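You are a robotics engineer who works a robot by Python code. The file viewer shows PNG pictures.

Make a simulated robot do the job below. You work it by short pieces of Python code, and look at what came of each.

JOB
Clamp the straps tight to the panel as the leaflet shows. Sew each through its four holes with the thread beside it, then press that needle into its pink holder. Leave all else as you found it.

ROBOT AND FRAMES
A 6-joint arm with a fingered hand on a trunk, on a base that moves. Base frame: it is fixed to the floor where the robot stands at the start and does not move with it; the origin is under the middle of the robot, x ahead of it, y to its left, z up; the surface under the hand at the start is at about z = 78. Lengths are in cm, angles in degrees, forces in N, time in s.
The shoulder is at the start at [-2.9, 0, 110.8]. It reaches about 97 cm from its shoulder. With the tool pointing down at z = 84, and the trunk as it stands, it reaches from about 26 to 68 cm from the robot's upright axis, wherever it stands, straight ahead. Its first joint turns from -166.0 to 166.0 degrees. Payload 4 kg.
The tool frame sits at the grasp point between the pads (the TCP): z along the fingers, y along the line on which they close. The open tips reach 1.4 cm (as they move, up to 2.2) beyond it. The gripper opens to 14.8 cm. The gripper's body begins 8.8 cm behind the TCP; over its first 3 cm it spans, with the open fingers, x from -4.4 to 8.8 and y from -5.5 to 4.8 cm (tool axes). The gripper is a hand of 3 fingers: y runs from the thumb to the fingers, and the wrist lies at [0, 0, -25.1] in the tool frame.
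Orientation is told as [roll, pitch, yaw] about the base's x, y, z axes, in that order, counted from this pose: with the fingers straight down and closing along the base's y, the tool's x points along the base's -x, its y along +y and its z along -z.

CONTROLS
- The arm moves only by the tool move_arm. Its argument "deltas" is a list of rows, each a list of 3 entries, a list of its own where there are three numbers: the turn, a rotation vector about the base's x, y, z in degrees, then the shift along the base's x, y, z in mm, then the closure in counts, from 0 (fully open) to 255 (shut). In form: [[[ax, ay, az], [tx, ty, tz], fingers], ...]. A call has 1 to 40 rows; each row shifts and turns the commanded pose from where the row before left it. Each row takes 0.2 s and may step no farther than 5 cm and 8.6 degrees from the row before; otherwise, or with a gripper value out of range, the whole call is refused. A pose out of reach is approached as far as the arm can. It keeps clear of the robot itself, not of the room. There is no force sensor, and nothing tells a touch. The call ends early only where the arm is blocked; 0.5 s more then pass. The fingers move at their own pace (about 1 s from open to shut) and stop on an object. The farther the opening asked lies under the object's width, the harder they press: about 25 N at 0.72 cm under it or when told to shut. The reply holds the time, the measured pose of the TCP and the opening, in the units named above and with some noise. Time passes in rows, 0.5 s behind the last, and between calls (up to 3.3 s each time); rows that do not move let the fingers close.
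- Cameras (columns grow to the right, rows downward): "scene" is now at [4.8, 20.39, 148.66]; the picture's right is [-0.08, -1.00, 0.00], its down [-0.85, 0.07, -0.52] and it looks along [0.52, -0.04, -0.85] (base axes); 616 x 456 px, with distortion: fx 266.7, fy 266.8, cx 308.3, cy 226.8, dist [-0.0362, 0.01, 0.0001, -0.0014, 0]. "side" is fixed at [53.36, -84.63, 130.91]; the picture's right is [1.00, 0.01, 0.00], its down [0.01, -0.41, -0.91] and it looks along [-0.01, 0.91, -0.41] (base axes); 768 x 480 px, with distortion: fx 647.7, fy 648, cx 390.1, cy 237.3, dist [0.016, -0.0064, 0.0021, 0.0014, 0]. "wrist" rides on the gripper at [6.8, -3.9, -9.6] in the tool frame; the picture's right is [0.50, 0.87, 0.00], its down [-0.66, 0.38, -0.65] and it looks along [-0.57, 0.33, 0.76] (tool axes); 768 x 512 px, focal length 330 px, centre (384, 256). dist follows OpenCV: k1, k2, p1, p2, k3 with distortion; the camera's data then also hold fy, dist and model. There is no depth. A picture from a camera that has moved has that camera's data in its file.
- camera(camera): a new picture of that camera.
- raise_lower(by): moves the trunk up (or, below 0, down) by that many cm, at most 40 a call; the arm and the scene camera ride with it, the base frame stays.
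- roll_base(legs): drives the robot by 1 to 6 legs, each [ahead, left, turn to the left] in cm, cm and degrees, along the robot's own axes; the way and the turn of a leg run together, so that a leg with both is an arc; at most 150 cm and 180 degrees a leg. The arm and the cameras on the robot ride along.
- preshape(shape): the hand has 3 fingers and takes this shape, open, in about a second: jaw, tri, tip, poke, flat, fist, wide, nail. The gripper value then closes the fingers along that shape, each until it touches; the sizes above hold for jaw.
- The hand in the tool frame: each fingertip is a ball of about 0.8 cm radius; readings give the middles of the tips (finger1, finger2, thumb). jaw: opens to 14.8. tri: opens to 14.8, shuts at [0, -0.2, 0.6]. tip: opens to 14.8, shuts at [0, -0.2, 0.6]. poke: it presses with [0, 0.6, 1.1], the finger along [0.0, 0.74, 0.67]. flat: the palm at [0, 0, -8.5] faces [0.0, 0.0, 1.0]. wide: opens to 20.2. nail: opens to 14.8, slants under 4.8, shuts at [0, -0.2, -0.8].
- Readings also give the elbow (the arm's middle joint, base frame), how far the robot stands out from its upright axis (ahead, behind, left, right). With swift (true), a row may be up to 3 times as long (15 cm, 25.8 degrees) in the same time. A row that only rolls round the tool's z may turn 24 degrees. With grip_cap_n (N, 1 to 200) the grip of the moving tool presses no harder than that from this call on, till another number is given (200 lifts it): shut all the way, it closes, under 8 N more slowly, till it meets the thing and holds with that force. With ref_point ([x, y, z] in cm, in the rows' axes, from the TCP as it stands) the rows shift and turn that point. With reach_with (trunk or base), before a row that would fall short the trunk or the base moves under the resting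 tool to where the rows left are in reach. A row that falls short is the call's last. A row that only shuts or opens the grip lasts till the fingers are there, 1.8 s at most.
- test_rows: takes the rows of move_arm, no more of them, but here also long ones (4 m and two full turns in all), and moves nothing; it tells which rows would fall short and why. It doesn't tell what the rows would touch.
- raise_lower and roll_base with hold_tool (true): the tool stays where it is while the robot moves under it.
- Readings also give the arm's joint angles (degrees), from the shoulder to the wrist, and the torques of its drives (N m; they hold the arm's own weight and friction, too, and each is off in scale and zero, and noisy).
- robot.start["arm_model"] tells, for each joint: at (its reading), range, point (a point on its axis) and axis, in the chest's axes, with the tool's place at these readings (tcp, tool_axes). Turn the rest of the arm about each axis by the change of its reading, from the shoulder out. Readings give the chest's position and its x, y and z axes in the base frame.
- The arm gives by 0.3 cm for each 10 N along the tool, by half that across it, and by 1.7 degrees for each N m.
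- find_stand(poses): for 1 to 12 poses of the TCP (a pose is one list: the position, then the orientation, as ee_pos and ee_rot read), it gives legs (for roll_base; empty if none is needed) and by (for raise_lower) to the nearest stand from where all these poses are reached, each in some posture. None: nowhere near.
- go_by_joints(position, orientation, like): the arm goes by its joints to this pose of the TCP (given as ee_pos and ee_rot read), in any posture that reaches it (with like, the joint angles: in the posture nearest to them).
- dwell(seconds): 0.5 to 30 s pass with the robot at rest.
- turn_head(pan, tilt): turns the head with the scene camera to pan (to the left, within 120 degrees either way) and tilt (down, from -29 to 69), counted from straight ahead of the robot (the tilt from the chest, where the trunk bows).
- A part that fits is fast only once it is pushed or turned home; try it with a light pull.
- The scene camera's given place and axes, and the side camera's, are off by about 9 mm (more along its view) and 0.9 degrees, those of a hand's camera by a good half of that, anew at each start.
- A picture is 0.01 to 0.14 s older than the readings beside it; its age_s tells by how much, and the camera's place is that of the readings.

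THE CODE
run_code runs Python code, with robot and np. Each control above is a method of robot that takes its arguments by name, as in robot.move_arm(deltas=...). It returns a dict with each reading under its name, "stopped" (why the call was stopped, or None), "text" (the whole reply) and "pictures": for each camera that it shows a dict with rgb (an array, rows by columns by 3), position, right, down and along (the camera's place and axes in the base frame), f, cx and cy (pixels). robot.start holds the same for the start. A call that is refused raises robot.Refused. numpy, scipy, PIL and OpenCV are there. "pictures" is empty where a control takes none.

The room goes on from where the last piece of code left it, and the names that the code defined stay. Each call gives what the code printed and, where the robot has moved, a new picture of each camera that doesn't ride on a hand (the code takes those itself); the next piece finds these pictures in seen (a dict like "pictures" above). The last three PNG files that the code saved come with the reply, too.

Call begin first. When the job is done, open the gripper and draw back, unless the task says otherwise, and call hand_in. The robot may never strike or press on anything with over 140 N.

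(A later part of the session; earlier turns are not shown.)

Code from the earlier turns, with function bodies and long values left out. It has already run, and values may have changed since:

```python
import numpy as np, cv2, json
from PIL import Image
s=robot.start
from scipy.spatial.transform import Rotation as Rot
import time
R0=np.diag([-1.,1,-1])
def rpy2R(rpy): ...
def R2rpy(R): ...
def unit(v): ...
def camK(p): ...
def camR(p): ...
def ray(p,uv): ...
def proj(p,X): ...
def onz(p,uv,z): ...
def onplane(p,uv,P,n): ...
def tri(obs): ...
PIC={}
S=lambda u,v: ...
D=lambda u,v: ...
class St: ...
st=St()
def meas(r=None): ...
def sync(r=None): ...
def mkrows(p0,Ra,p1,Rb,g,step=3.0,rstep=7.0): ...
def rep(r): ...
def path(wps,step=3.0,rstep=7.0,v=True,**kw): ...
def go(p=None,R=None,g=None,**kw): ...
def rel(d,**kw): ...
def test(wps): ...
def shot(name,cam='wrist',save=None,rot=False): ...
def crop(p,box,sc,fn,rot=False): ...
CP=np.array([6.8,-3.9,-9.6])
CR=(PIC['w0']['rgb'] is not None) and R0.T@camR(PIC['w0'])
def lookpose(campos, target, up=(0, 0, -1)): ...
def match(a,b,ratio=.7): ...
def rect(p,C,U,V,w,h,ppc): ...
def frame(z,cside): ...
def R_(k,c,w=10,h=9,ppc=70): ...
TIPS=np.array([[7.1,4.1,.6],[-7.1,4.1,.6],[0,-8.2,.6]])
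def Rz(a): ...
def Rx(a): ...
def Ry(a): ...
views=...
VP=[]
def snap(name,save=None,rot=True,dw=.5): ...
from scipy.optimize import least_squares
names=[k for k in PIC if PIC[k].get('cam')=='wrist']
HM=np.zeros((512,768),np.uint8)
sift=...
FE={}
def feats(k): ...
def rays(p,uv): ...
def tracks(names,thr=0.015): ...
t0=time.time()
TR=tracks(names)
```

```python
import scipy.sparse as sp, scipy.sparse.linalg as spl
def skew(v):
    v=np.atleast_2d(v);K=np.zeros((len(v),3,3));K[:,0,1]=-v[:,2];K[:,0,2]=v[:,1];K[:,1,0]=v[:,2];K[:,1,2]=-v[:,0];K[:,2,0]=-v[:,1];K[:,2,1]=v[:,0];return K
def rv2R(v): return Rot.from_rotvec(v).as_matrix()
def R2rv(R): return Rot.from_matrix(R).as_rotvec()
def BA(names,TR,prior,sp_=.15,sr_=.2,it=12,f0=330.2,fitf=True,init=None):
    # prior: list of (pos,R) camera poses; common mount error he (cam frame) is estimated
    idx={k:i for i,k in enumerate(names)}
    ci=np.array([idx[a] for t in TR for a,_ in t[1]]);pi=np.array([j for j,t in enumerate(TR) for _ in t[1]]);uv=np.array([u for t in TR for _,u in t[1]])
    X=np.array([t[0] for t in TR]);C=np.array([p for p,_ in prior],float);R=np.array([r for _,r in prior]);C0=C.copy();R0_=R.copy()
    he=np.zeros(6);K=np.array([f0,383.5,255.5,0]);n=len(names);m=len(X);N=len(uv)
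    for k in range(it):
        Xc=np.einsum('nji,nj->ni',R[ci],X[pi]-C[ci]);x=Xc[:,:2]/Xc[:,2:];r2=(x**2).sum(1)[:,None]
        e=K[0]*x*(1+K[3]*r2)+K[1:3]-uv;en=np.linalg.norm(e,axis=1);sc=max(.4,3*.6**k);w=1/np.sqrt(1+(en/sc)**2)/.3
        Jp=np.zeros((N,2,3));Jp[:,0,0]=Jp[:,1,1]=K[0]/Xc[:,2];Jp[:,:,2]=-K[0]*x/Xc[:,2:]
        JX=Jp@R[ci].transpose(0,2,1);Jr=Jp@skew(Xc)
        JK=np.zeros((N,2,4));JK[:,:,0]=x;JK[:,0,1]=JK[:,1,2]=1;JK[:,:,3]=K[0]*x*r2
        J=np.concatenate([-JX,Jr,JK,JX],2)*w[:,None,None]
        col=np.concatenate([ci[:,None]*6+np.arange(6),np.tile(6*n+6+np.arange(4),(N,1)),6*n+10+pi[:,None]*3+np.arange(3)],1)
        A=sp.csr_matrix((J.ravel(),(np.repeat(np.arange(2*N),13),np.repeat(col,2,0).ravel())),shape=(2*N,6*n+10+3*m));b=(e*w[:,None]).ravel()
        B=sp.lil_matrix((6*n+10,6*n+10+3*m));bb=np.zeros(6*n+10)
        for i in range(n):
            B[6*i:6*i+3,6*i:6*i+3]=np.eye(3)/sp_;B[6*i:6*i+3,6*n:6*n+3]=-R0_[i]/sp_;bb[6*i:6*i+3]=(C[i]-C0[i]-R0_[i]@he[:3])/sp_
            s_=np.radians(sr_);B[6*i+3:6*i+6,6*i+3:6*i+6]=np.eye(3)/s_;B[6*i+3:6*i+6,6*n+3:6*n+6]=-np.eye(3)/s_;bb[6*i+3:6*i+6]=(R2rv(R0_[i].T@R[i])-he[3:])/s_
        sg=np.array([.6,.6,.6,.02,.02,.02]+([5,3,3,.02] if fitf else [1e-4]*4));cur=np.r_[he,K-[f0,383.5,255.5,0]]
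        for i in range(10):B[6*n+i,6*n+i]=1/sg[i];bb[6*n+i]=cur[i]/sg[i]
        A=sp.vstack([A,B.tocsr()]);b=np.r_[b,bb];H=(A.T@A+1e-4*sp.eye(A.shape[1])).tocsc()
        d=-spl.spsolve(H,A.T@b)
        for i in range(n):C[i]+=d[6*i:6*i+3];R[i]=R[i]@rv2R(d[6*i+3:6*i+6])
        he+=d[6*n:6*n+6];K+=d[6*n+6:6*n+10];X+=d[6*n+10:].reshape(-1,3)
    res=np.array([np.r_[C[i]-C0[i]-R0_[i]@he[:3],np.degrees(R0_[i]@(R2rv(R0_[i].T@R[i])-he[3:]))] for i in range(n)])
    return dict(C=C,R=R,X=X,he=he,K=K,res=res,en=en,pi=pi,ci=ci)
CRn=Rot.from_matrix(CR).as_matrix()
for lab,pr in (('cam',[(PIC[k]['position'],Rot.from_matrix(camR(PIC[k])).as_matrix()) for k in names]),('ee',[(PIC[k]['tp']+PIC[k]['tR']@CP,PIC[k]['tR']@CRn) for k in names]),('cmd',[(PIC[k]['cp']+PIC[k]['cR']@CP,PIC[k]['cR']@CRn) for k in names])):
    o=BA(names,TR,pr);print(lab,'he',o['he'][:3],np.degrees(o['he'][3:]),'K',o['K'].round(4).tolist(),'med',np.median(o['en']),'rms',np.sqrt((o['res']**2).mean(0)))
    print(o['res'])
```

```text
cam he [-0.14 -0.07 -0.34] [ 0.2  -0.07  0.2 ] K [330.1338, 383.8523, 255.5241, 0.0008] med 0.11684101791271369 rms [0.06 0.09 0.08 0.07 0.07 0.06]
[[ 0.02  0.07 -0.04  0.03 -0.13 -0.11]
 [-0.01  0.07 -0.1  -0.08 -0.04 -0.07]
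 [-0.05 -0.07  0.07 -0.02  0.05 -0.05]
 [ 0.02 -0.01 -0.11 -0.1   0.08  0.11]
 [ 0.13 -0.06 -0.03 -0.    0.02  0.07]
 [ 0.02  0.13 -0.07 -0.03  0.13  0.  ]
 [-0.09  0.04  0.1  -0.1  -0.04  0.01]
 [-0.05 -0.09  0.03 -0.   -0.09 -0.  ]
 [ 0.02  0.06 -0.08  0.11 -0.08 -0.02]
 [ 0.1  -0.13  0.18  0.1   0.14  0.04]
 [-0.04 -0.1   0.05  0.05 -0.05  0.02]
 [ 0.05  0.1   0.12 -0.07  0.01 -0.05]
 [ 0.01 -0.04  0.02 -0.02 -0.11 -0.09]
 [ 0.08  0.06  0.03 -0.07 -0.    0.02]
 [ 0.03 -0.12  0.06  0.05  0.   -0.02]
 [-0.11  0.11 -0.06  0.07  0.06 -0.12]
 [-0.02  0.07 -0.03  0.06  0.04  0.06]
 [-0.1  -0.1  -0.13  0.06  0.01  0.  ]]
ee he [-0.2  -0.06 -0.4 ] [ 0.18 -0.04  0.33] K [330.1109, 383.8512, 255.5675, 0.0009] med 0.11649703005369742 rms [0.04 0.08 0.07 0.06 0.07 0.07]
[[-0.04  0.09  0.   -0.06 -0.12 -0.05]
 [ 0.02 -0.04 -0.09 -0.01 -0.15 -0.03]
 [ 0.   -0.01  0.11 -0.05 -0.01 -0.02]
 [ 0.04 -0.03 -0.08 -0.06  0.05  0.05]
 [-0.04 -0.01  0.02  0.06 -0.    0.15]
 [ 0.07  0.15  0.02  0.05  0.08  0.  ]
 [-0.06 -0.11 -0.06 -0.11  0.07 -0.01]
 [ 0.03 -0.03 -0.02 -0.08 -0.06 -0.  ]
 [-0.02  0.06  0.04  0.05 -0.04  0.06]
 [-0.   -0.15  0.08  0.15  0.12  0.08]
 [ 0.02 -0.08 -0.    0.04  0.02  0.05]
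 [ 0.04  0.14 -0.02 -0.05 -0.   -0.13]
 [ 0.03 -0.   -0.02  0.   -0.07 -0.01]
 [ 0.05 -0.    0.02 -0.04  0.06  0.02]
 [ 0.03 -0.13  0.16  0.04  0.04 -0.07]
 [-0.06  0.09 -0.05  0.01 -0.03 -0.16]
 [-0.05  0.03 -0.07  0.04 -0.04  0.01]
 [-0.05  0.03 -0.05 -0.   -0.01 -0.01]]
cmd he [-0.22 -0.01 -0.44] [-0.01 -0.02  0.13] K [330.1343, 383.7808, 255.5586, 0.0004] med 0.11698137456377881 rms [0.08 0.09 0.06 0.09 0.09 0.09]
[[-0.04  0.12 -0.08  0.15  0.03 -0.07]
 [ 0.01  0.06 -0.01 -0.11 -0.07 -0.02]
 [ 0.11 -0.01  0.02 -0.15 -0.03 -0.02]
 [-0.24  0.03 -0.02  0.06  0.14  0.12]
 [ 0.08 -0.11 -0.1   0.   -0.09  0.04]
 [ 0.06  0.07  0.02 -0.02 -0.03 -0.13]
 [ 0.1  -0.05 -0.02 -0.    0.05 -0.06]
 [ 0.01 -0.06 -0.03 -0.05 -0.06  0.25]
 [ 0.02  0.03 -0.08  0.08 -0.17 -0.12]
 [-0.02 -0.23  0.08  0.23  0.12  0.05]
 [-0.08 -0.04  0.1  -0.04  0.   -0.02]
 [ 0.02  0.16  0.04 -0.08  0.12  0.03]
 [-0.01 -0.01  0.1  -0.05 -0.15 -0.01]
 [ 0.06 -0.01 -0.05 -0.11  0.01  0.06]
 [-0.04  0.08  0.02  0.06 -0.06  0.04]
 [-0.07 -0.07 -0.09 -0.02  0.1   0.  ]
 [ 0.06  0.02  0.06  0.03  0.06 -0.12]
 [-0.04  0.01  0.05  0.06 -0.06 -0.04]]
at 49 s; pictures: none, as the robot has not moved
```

```python
def priors(p):
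    return [(np.array(p.get('position0',p['position'])),Rot.from_matrix(p.get('R0',camR(p))).as_matrix()),(p['tp']+p['tR']@CP,p['tR']@CRn),(p['cp']+p['cR']@CP,p['cR']@CRn)]
def avgprior(p,w=(.3,.4,.3)):
    pr=priors(p);return sum(a*b[0] for a,b in zip(w,pr)),Rot.from_matrix([b[1] for b in pr]).mean(weights=w).as_matrix()
for k in names: PIC[k]['position0']=PIC[k]['position'].copy();PIC[k]['R0']=camR(PIC[k])
o=BA(names,TR,[avgprior(PIC[k]) for k in names],sp_=.07,sr_=.08);print('he',o['he'][:3],np.degrees(o['he'][3:]),'K',o['K'].round(4).tolist(),'rms',np.sqrt((o['res']**2).mean(0)))
HE=o['he'].copy();KK=o['K'].copy()
def setpose(p,C,R):
    p['position']=np.array(C);p['right'],p['down'],p['along']=R.T.copy();p['f'],p['cx'],p['cy']=KK[:3]
for i,k in enumerate(names): setpose(PIC[k],o['C'][i],o['R'][i])
CPc=CP+CRn@HE[:3];CRc=CRn@rv2R(HE[3:]);print(CPc)
good=np.array([o['en'][o['pi']==j].max()<.6 for j in range(len(TR))]);Xm=o['X'][good]
z=Xm[(np.abs(Xm[:,2]-78)<.6),2];print(len(z),np.percentile(z,[10,25,50,75,90]))
def cropc(k,X,half=40,sc=6,marks=None,grid=True):
    p=PIC[k] if isinstance(k,str) else k
    u,v=np.round(proj(p,X)).astype(int) if len(X)==3 else X
    hx,hy=(half,half) if np.isscalar(half) else half
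    M=np.array([[1/sc,0,u-hx],[0,1/sc,v-hy]])
    if p.get('cam')=='wrist': M=np.array([[-1/sc,0,u+hx],[0,-1/sc,v+hy]])
    im=cv2.warpAffine(p['rgb'],M,(int(2*hx*sc),int(2*hy*sc)),flags=cv2.INTER_CUBIC|cv2.WARP_INVERSE_MAP)
    if marks is not None:
        for q in np.atleast_2d(proj(p,marks)):
            w=(q-M[:,2])/M[0,0];cv2.circle(im,(int(w[0]*16),int(w[1]*16)),24,(0,255,0),-1,cv2.LINE_AA,4)
    return im,M,p
class Sheet:
    def __init__(s,items,fn,cols=None):
        cols=cols or len(items);s.items=items;s.h,s.w=items[0][0].shape[:2];s.cols=cols
        rows=(len(items)+cols-1)//cols;im=np.zeros((rows*s.h,cols*s.w,3),np.uint8)
        for i,it in enumerate(items): im[i//cols*s.h:(i//cols+1)*s.h,i%cols*s.w:(i%cols+1)*s.w]=it[0]
        Image.fromarray(im).save(fn)
    def __call__(s,x,y):
        i=int(y//s.h)*s.cols+int(x//s.w);_,M,p=s.items[i]
        return p,M@np.array([x%s.w,y%s.h,1])
    def tri(s,*pts): return tri([s(*q) for q in pts])
sh=Sheet([cropc(k,[68,-5,90],(125,100),3) for k in('V0','V1','V2','V3')],'a.png',2)
```

```text
he [-0.2  -0.03 -0.4 ] [ 0.12 -0.05  0.26] K [330.065, 383.8713, 255.5044, 0.0003] rms [0.03 0.05 0.04 0.04 0.04 0.03]
[ 6.95 -4.22 -9.88]
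16 [78.03 78.1  78.25 78.38 78.46]
at 49 s; pictures: a.png
```

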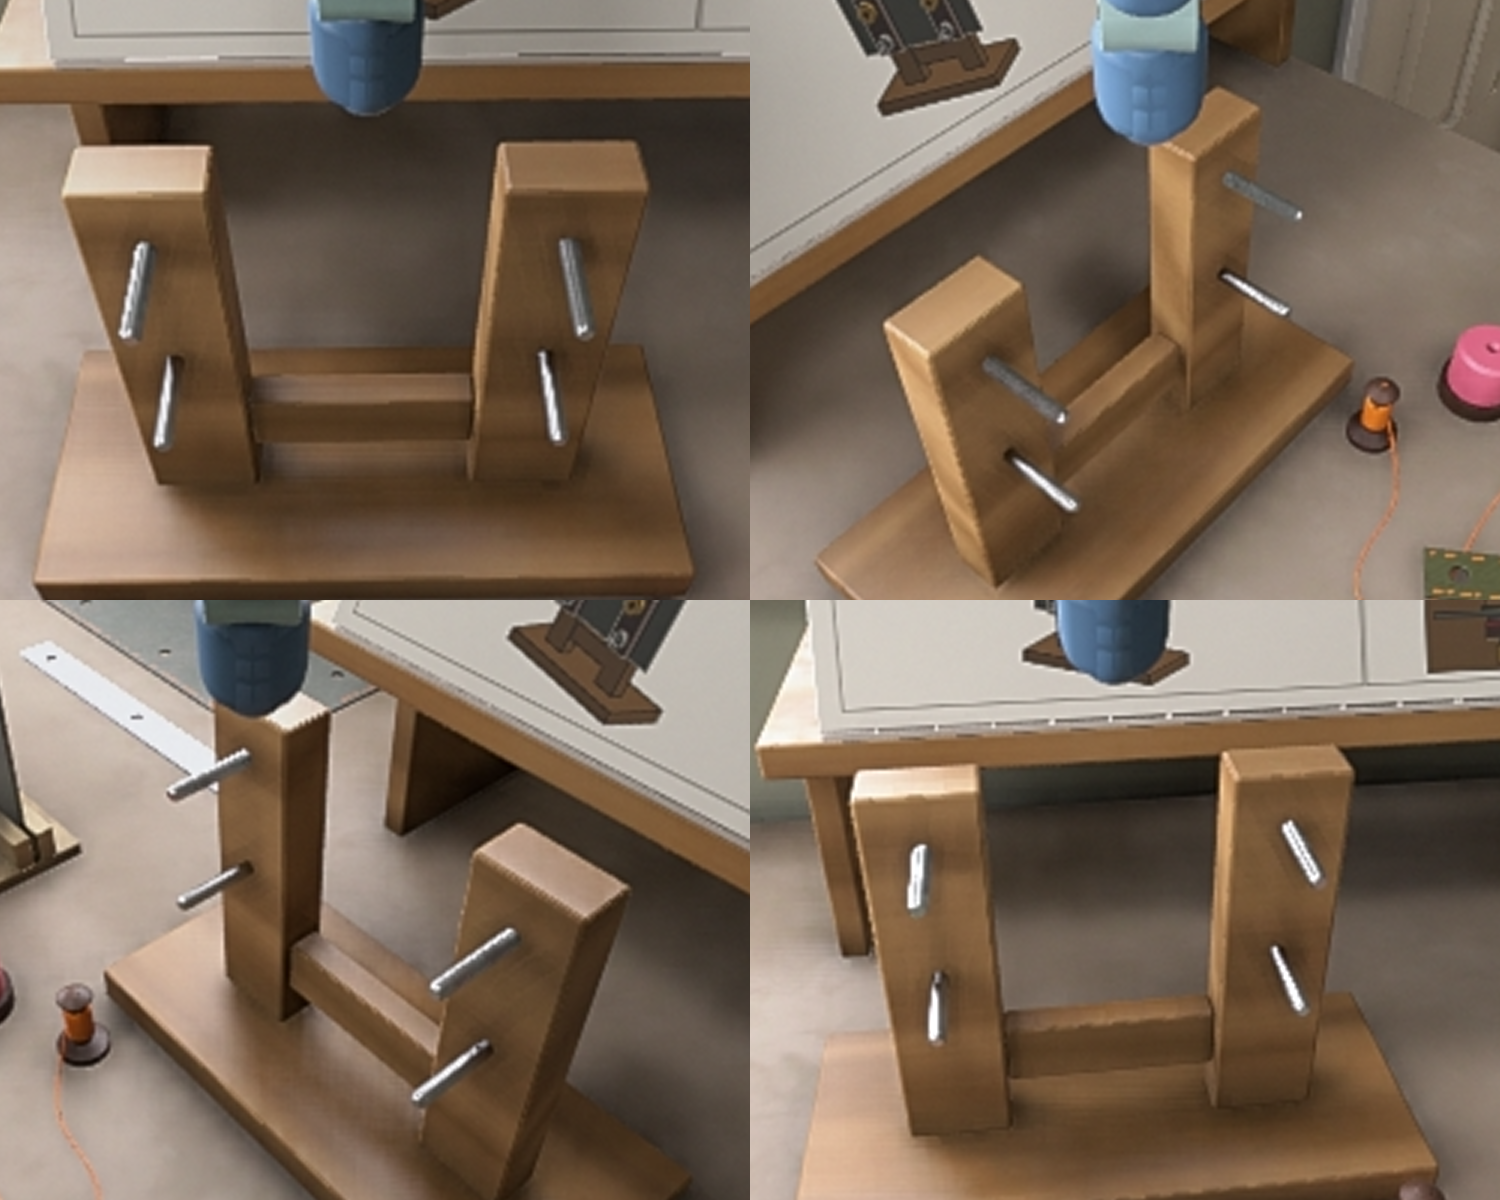

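```python
pts=dict(ULt=[(129,333),(1064,417),(172,795),(917,910)],LLt=[(163,445),(1074,506),(182,903),(936,1039)],URt=[(586,332),(1299,215),(436,993),(1321,883)],LRt=[(559,440),(1287,311),(417,1101),(1305,1010)],
ULb=[(143,250),(990,366),(245,757),(921,851)],LLb=[(175,360),(1011,456),(247,870),(939,976)],URb=[(569,246),(1229,179),(512,936),(1289,826)],LRb=[(545,355),(1225,274),(485,1047),(1277,951)],
pLL=[(63,195),(929,357),(851,802)],pLR=[(208,194),(1021,287),(286,731),(978,793)],pRL=[(503,192),(1194,158),(472,853),(1232,780)],pRR=[(648,191),(1260,106),(585,921),(1354,773)],
bFL=[(35,583),(104,972)],bFR=[(692,572),(1351,361),(1438,1166)])
ST={}
for k,v in pts.items(): X,e=sh.tri(*v);ST[k]=X;print(k,X,np.abs(e).max())
sh=Sheet([cropc(k,[52,25,86],(125,125),3) for k in('V5','V6','V7','V8')],'a.png',2)
```

```text
ULt [63.45  0.83 92.49] 1.4
LLt [63.47  0.85 87.46] 0.3
URt [ 65.44 -11.05  92.43] 0.4
LRt [ 65.4  -11.06  87.47] 0.6
ULb [66.61  1.4  92.52] 0.8
LLb [66.62  1.34 87.48] 1.0
URb [ 68.59 -10.45  92.52] 0.9
LRb [ 68.56 -10.47  87.55] 0.7
pLL [66.48  3.28 94.38] 0.6
pLR [67.18 -0.48 94.35] 0.9
pRL [68.4  -8.49 94.38] 0.8
pRR [ 69.11 -12.35  94.37] 0.8
bFL [61.92  6.55 79.54] 0.4
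bFR [ 65.88 -16.9   79.59] 0.5
at 49 s; pictures: a.png
```

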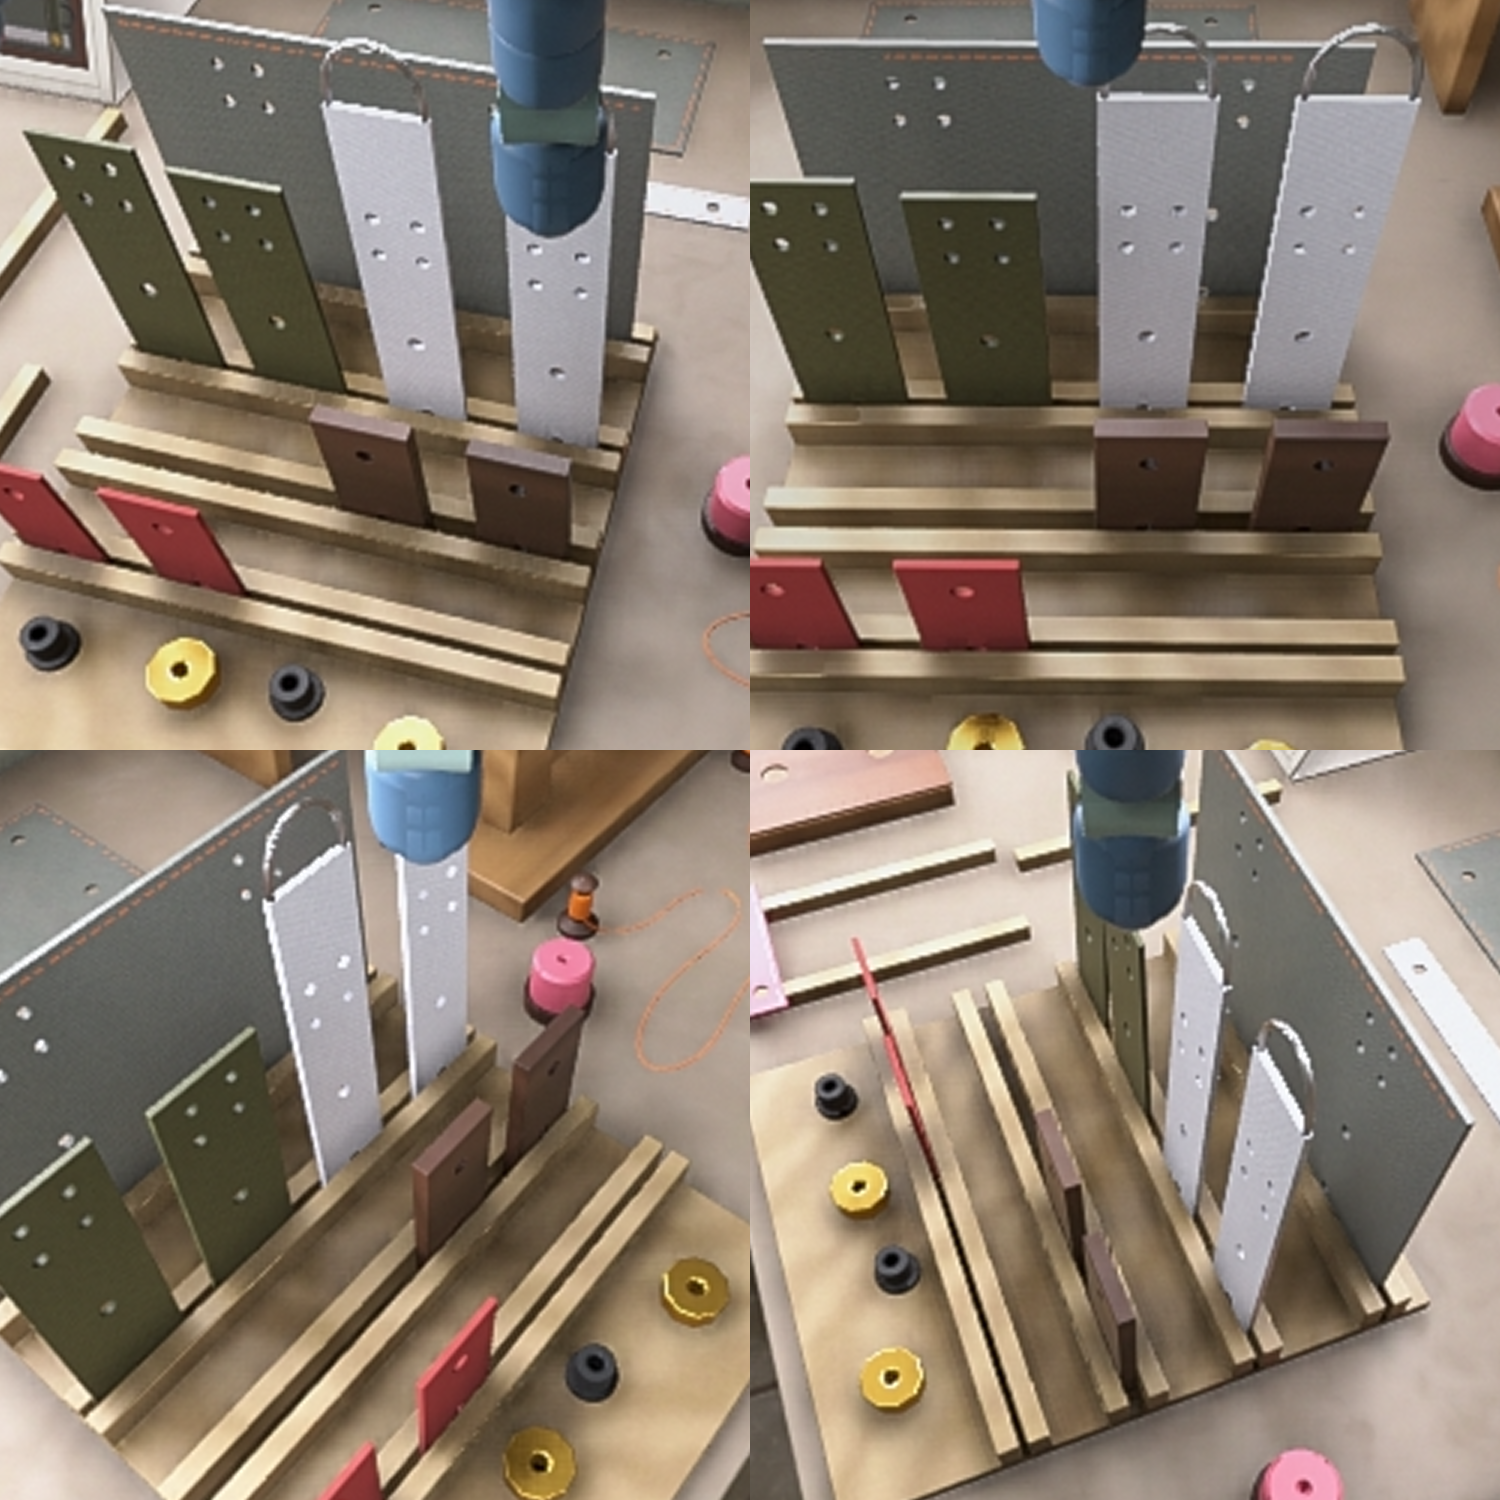

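```python
YAW=9.55;RW=Rz(YAW);A_,B_,Z_=RW.T.copy();O=np.mean([ST[k] for k in('ULb','LLb','URb','LRb')],0);O[2]=0
def W(a,b=None,z=None):
    v=np.array(a,float) if b is None else np.array([a,b,z],float)
    return O+v@RW.T
def toW(X): return (np.array(X)-O)@RW
for k in ST: print(k,toW(ST[k]))
pts=dict(b1_TL=[(23,132),(-1,-1)],b1_TR=[(134,149),(854,181),(88,1141)],b1_h=[(149,289),(833,335),(108,1308)],b1_s1=[(68,161),(769,208)],b1_s2=[(110,168),(819,209),(69,1191)],b1_s3=[(86,199),(782,244),(41,1260)],b1_s4=[(125,205),(830,245),(87,1221)],
b2_TL=[(165,172),(902,198),(149,1116)],b2_TR=[(280,190),(1036,197),(254,1030)],b2_h=[(277,322),(989,341),(241,1195)],b2_s1=[(208,202),(945,223),(191,1110)],b2_s2=[(252,209),(996,223),(231,1076)],b2_s3=[(222,237),(951,258),(200,1141)],b2_s4=[(264,244),(1001,258),(238,1107)],
s1_TL=[(324,104),(1098,98),(272,905)],s1_TR=[(431,121),(1218,98),(348,848)],s1_h=[(416,344),(1147,336),(344,1092),(1184,1130)],s1_s1=[(371,218),(1128,210),(310,989)],s1_s2=[(417,226),(1178,210),(344,961)],s1_s3=[(378,254),(1127,247),(314,1023)],s1_s4=[(423,262),(1176,247),(348,996)],
s2_TL=[(1297,99),(1254,1050)],s2_TR=[(1419,99),(1304,1137)],s2_h=[(557,373),(1302,336),(441,1002),(1240,1252)],s2_s1=[(534,248),(1307,211),(423,894)],s2_s2=[(582,257),(1359,211),(452,871)],s2_s3=[(534,285),(1299,249),(424,930)],s2_s4=[(581,293),(1349,249),(451,905)],
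j1_TL=[(311,420),(1094,434),(428,1170)],j1_TR=[(410,438),(1207,434),(490,1109)],j1_h=[(364,455),(1148,464),(460,1170)],
j2_TL=[(467,455),(1270,436),(1086,1241)],j2_TR=[(569,472),(1388,436),(1119,1326)],j2_h=[(517,490),(1323,466),(552,1068)],
r1_TR=[(42,476),(822,565),(375,1449)],r1_h=[(14,492),(772,590)],r2_TL=[(97,493),(894,566),(423,1388)],r2_TR=[(197,512),(1019,567),(497,1302)],r2_h=[(161,529),(961,591),(462,1363)],
p_TL=[(103,9),(764,42)],p_TR=[(656,97),(1376,48),(1468,1126)],p_s1=[(217,63),(892,83)],p_s2=[(257,69),(939,83),(24,1012)],p_s3=[(230,101),(900,120)],p_s4=[(268,107),(945,120),(41,1045)],p_s6=[(1248,85),(1392,1053)],
cap1=[(38,632),(830,1088)],cap2=[(291,681),(1114,736),(595,1363),(893,1262)],nut1=[(179,669),(539,1463),(858,1185)],nut2=[(696,1287),(891,1377)])
RK={}
for k,v in pts.items():
    if v[1][0]<0: continue
    X,e=sh.tri(*v);RK[k]=toW(X);print(k,toW(X),np.abs(e).max())
```

```text
ULt [-3.19  5.98 92.49]
LLt [-3.17  6.   87.46]
URt [-3.21 -6.06 92.43]
LRt [-3.24 -6.06 87.47]
ULb [ 0.01  6.03 92.52]
LLb [ 0.01  5.97 87.48]
URb [ 0.   -5.99 92.52]
LRb [-0.03 -6.01 87.55]
pLL [ 0.2   7.9  94.38]
pLR [ 0.27  4.07 94.35]
pRL [ 0.14 -4.02 94.38]
pRR [ 0.2  -7.95 94.37]
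bFL [-3.75 11.88 79.54]
bFR [ -3.74 -11.9   79.59]
b1_TR [-7.6  41.2  93.17] 0.4
b1_h [-7.99 43.48 85.29] 0.4
b1_s1 [-7.77 44.37 92.08] 0.1
b1_s2 [-7.85 42.54 92.15] 0.4
b1_s3 [-7.88 44.34 90.31] 0.4
b1_s4 [-7.95 42.54 90.4 ] 0.2
b2_TL [-8.47 39.44 93.23] 0.3
b2_TR [-8.44 34.9  93.26] 0.5
b2_h [-8.34 37.16 85.33] 0.2
b2_s1 [-8.54 38.07 92.13] 0.2
b2_s2 [-8.54 36.29 92.16] 0.2
b2_s3 [-8.48 38.1  90.29] 0.3
b2_s4 [-8.49 36.3  90.34] 0.2
s1_TL [-7.75 32.73 96.83] 0.7
s1_TR [-7.59 29.02 96.69] 1.5
s1_h [-7.97 30.9  85.25] 0.5
s1_s1 [-7.89 31.77 92.17] 0.2
s1_s2 [-7.88 29.99 92.16] 0.2
s1_s3 [-7.88 31.79 90.31] 0.4
s1_s4 [-7.89 29.98 90.3 ] 0.4
s2_TL [-7.66 26.46 96.69] 1.0
s2_TR [-7.72 22.72 96.84] 0.3
s2_h [-8.04 24.58 85.32] 0.5
s2_s1 [-7.91 25.49 92.19] 0.2
s2_s2 [-7.89 23.69 92.15] 0.4
s2_s3 [-7.96 25.51 90.33] 0.1
s2_s4 [-7.89 23.68 90.29] 0.1
j1_TL [-14.12  32.8   87.45] 0.8
j1_TR [-13.96  28.91  87.19] 0.7
j1_h [-14.17  30.97  85.53] 0.8
j2_TL [-13.93  26.62  86.94] 0.9
j2_TR [-14.03  22.61  87.32] 0.6
j2_h [-14.16  24.63  85.53] 0.1
r1_TR [-19.05  41.51  87.29] 1.4
r1_h [-19.09  43.5   85.58] 0.2
r2_TL [-19.12  39.15  87.37] 0.3
r2_TR [-19.08  35.23  87.37] 0.9
r2_h [-19.2   37.19  85.71] 0.4
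p_TL [-1.18 45.43 94.24] 0.5
p_TR [-1.3  22.45 94.26] 0.6
p_s1 [-1.3  40.88 92.56] 0.1
p_s2 [-1.38 39.03 92.65] 0.2
p_s3 [-1.3  40.86 90.74] 0.0
p_s4 [-1.38 39.03 90.84] 0.1
p_s6 [-1.33 27.06 92.55] 0.0
cap1 [-22.66  43.04  80.2 ] 0.6
cap2 [-22.08  32.09  80.2 ] 0.5
nut1 [-22.67  36.71  80.23] 0.2
nut2 [-23.54  26.62  80.17] 0.2
at 49 s; pictures: none, as the robot has not moved
```

```python
go([46,-25,112],R0)
ims=[];ims2=[]
for shp in ('jaw','tip','nail'):
    if shp!='jaw':
        go(g=0,v=False);st.last=robot.preshape(shape=shp)
    for g in (128,190,220,240,255):
        go(g=g,v=False);r=st.last=robot.dwell(seconds=.5);print(shp,g,r['grip_width'],r['fingertips'])
        if g in(190,255):
            ims.append(shot('h_%s%d'%(shp,g))['rgb'][::-1,::-1]);ims2.append(cropc(shot('hs_%s%d'%(shp,g),'side'),st.p+[0,0,6],(80,80),3)[0])
go(g=0,v=False);st.last=robot.preshape(shape='jaw')
Image.fromarray(np.vstack([np.hstack(ims[i:i+2]) for i in(0,2,4)])).save('a.png')
Image.fromarray(np.hstack([np.vstack(ims2[i:i+2]) for i in(0,2,4)])).save('b.png')
```

```text
t53 pos [ 45.96 -24.76 112.32] rot [0.1 0.  0.3] err [-0.04  0.24  0.32] [0.1 0.  0.3] w 14.79 q [29.2, 19.6, 0.0, 77.4, 4.5, 75.7, -120.4] 
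jaw 128 7.33 [[3.93, 2.22, 0.59], [-3.87, 2.19, 0.59], [0.04, -4.51, 0.56]]
jaw 190 3.7 [[2.3, 1.31, 0.56], [-2.34, 1.27, 0.59], [0.09, -2.64, 0.54]]
jaw 220 2.03 [[1.54, 0.83, 0.57], [-1.58, 0.94, 0.61], [0.01, -1.76, 0.59]]
jaw 240 0.88 [[1.06, 0.62, 0.58], [-1.13, 0.6, 0.64], [0.02, -1.21, 0.58]]
jaw 255 0.01 [[0.52, 0.46, 0.64], [-0.48, 0.32, 0.59], [0.05, -0.48, 0.6]]
tip 128 7.38 [[3.88, 2.22, 0.45], [-3.91, 2.17, 0.62], [-0.03, -4.49, 0.55]]
tip 190 3.75 [[2.33, 1.37, 0.62], [-2.23, 1.3, 0.59], [0.02, -2.73, 0.62]]
tip 220 1.97 [[1.65, 0.92, 0.6], [-1.59, 0.9, 0.53], [-0.03, -1.8, 0.63]]
tip 240 0.81 [[1.08, 0.57, 0.63], [-1.05, 0.6, 0.71], [0.06, -1.27, 0.59]]
tip 255 0.0 [[0.47, 0.33, 0.53], [-0.45, 0.32, 0.66], [0.09, -0.66, 0.54]]
nail 128 7.23 [[3.92, 2.24, 0.67], [-3.78, 2.21, 0.56], [-0.02, -4.34, 0.54]]
nail 190 3.82 [[2.25, 1.28, -0.81], [-2.31, 1.26, -0.87], [-0.08, -2.76, -0.81]]
nail 220 2.08 [[1.42, 0.96, -0.77], [-1.63, 0.88, -0.89], [0.02, -1.78, -0.8]]
nail 240 0.85 [[1.02, 0.62, -0.78], [-1.13, 0.59, -0.79], [-0.02, -1.23, -0.77]]
nail 255 0.0 [[0.57, 0.27, -0.85], [-0.47, 0.4, -0.86], [0.01, -0.62, -0.8]]
at 86 s; pictures: scene, side, a.png, b.png
```

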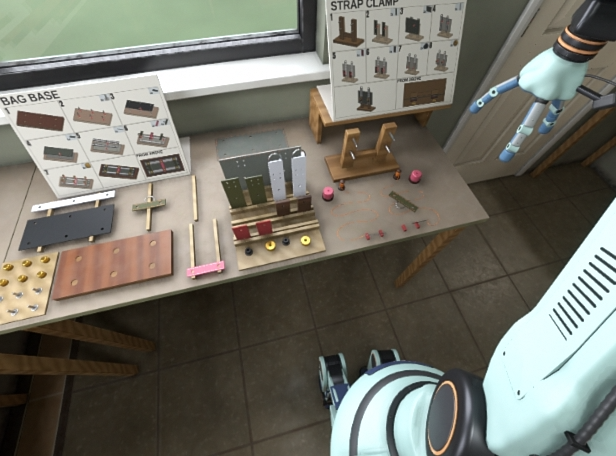

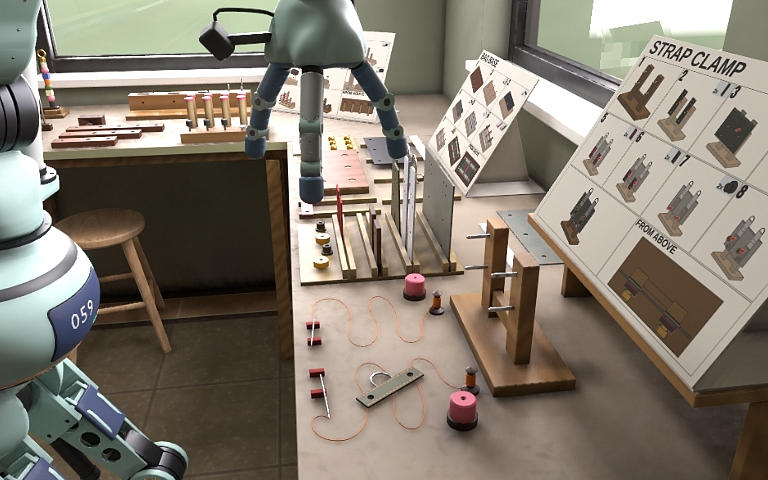

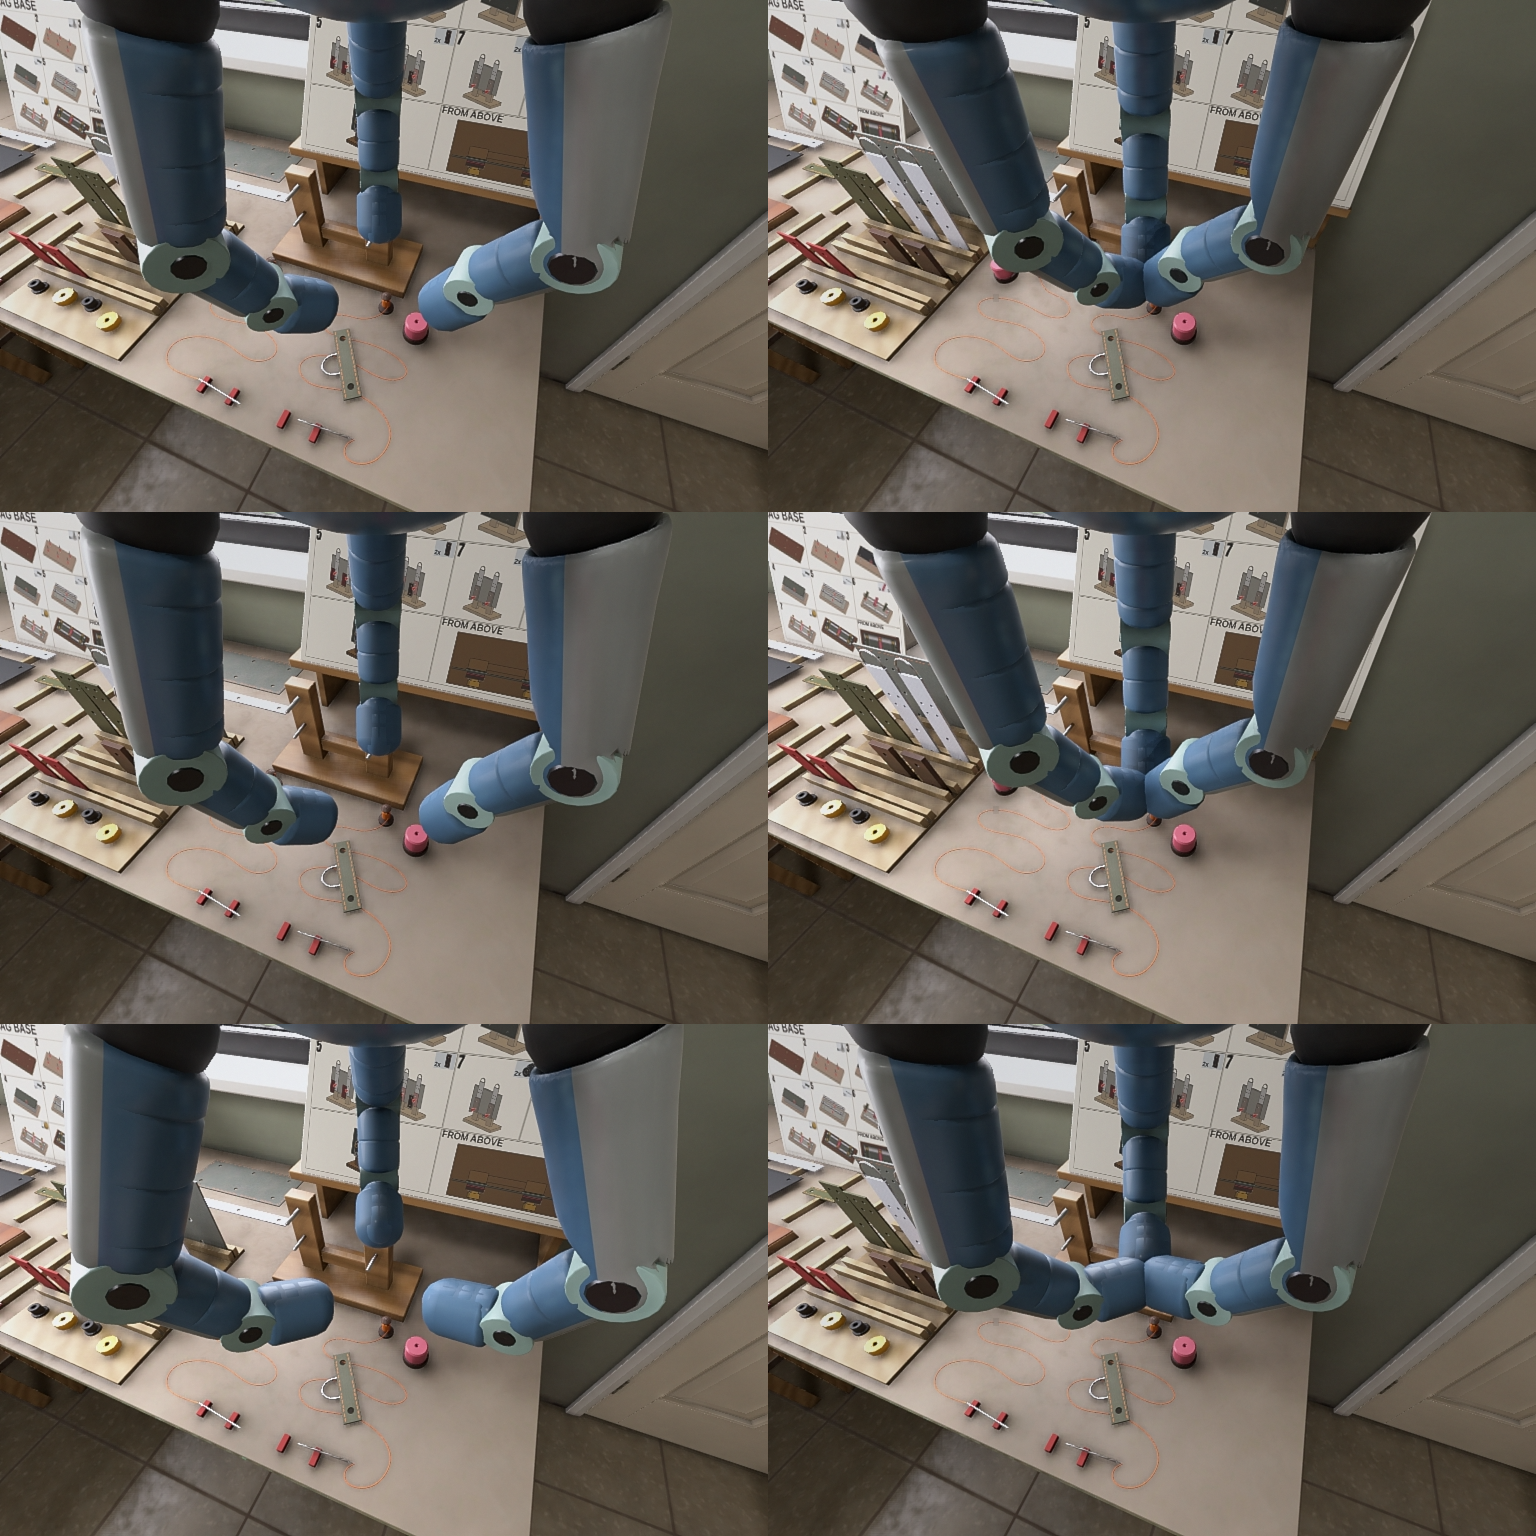

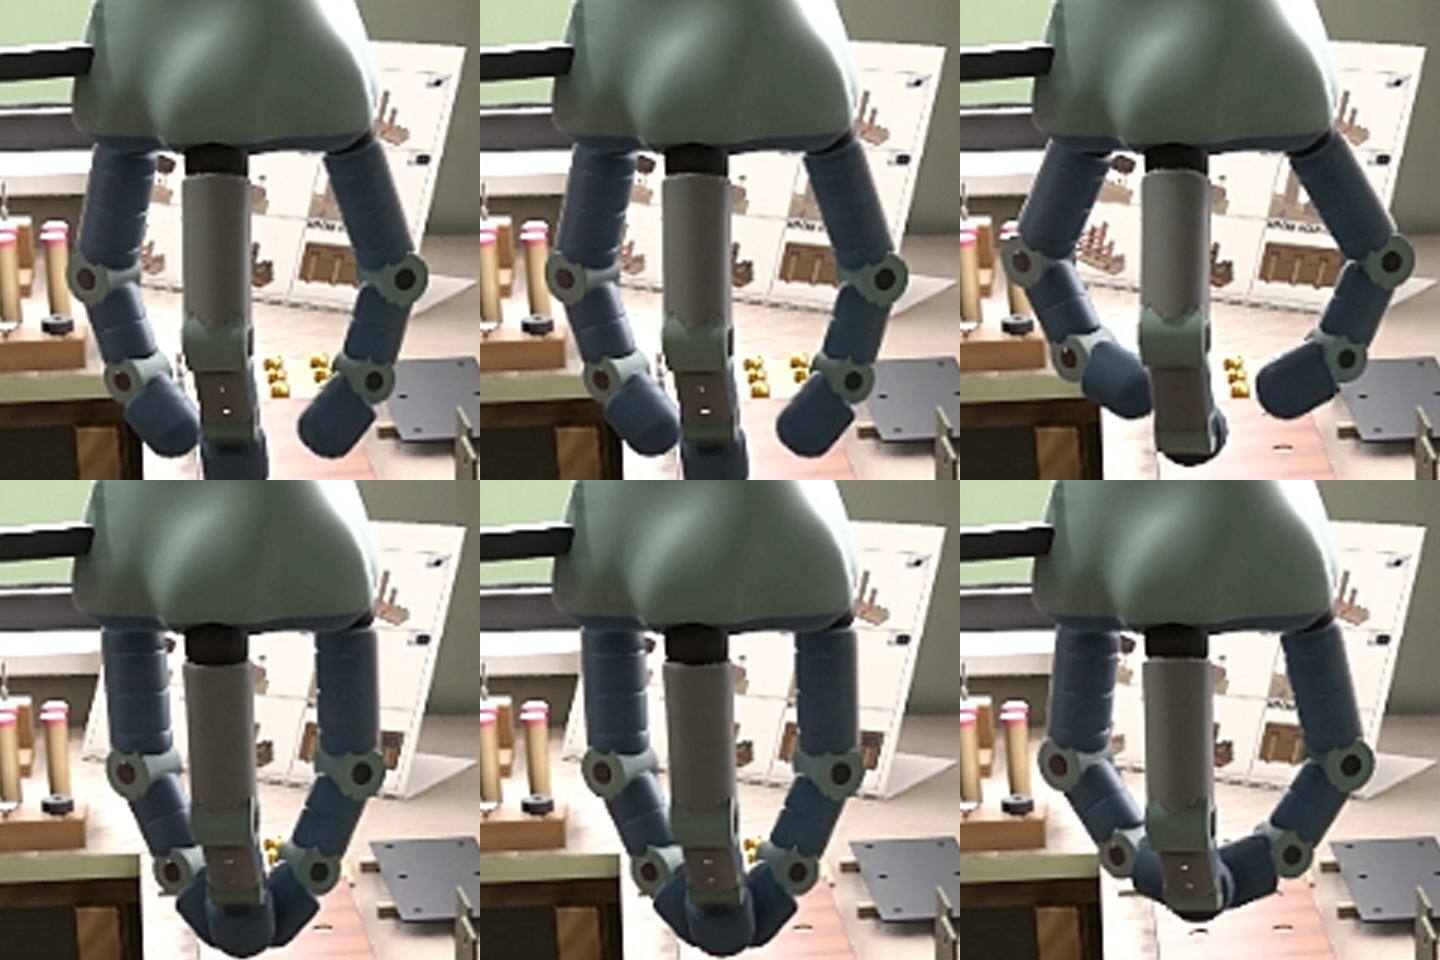

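```python
AM=s['arm_model']
def fk(q,chest=None):
    cp,ca=chest or (st.last['chest position'],st.last['chest axes']);Rc=np.array(ca).T
    p=np.array(AM['tcp']);R=np.array(AM['tool_axes']).T
    for i in range(6,-1,-1):
        if i==2: continue
        Q=rv2R(unit(AM['axis'][i])*np.radians(q[i]-AM['at'][i]));c=np.array(AM['point'][i]);p=c+Q@(p-c);R=Q@R
    return np.array(cp)+Rc@p,Rc@R
JI=[0,1,3,4,5,6]
def ik(p,R,q0=None,chest=None):
    q=np.array(st.last['joint angles'] if q0 is None else q0,float)
    def f(x):
        qq=q.copy();qq[JI]=x;a,b=fk(qq,chest);return np.r_[a-p,np.degrees(R2rv(b@R.T))*.5]
    o=least_squares(f,q[JI],method='lm');q[JI]=o.x;return q,np.linalg.norm(o.fun)
print(fk(st.last['joint angles'])[0],st.last['ee_pos'])
MAP={}
def buildmap(TR,o):
    Xs=[];Ds=[];Is=[]
    for j,t in enumerate(TR):
        if o['en'][o['pi']==j].max()>.7: continue
        dirs=np.array([unit(o['X'][j]-PIC[a]['position']) for a,_ in t[1]])
        if (dirs@dirs.T).min()>np.cos(np.radians(8)): continue
        for a,i in t[2]: Xs.append(o['X'][j]);Ds.append(FE[a][1][i]);Is.append(j)
    MAP.update(X=np.array(Xs),D=np.array(Ds),I=np.array(Is));print('map',len(set(Is)))
buildmap(TR,o)
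def projn(C,R,X):
    Xc=(X-C)@R;return KK[0]*Xc[:,:2]/Xc[:,2:]+KK[1:3],Xc[:,2]
def loc(p,w=(.3,.4,.3),v=True,sp_=.06,sr_=.06,rad=4):
    if 'position0' not in p: p['position0']=np.array(p['position']);p['R0']=camR(p)
    C0,Ra=avgprior(p,w);C0=C0+Ra@HE[:3];Ra=Ra@rv2R(HE[3:])
    kp,de=sift.detectAndCompute(cv2.cvtColor(p['rgb'],cv2.COLOR_RGB2GRAY),None);uv=np.array([x.pt for x in kp])
    pr,dz=projn(C0,Ra,MAP['X']);best={}
    for i in np.where((dz>3)&(pr[:,0]>0)&(pr[:,0]<768)&(pr[:,1]>0)&(pr[:,1]<512))[0]:
        c=np.where(np.linalg.norm(uv-pr[i],axis=1)<rad)[0]
        if len(c)==0: continue
        d=np.linalg.norm(de[c]-MAP['D'][i],axis=1);j=d.argmin()
        if d[j]<260 and d[j]<best.get(MAP['I'][i],(1e9,))[0]: best[MAP['I'][i]]=(d[j],MAP['X'][i],uv[c[j]])
    x=np.zeros(6);n=0
    if len(best)>=4:
        X=np.array([b[1] for b in best.values()]);U=np.array([b[2] for b in best.values()]);wt=np.ones(len(X))
        for sc in(2,1,.5,.4,.4):
            f=lambda x:np.r_[((projn(C0+x[:3],rv2R(np.radians(x[3:]))@Ra,X)[0]-U)*wt[:,None]/.35).ravel(),x[:3]/sp_,x[3:]/sr_]
            e=np.linalg.norm(projn(C0+x[:3],rv2R(np.radians(x[3:]))@Ra,X)[0]-U,axis=1);wt=1/(1+(e/sc)**2)
            x=least_squares(f,x).x
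        n=int((e<.7).sum())
    C=C0+x[:3];R=rv2R(np.radians(x[3:]))@Ra;setpose(p,C,R)
    p['TR']=R@CRc.T;p['TP']=C-p['TR']@CPc;p['nloc']=n
    if v: print('loc n',n,'corr',x,'tool W',toW(p['TP']),'vs cmd',(p['TP']-p['cp'])@RW,np.degrees(R2rv(p['TR']@p['cR'].T))@RW)
    return p
def look(name,save=None,dw=.5,**kw):
    return loc(snap(name,save=save,dw=dw),**kw)
def G(width): return int(round(np.clip(255*(1-width/14.75),0,255)))
RD=RW@Rz(-90)@R0   # tool down, tool y = +A, tool x = +B
print(RD)
path([([46,-5,112],RD),(W(-10,37.2,110),RD,G(5))]);look('b2a')
go(W(-8.2,37.2,101),RD);p=look('b2b','w.png')
```

```text
[ 45.81 -24.85 112.27] [45.97, -24.78, 112.31]
map 542
[[-0.17  0.99  0.  ]
 [ 0.99  0.17  0.  ]
 [ 0.    0.   -1.  ]]
t91 pos [ 51.63  30.58 110.28] rot [  0.2  -0.4 -80.1] err [0.07 0.1  0.28] [-0.36 -0.26  0.35] w 4.88 q [-31.5, 34.3, 0.0, 56.2, -4.8, 82.3, 22.0] 
loc n 11 corr [ 0.01 -0.01 -0.02  0.04 -0.07  0.05] tool W [ -9.87  37.27 110.13] vs cmd [0.13 0.07 0.13] [-0.18 -0.18  0.27]
t93 pos [ 53.44  31.06 101.21] rot [  0.   -0.4 -80.1] err [0.11 0.28 0.21] [-0.39 -0.07  0.35] w 4.9 q [-30.2, 40.1, 0.0, 60.4, -4.8, 72.2, 21.6] 
loc n 8 corr [ 0.03 -0.01 -0.02  0.05 -0.1   0.04] tool W [ -8.06  37.34 101.18] vs cmd [0.14 0.14 0.18] [-0.17 -0.21  0.28]
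at 93 s; pictures: scene, side, w.png
```

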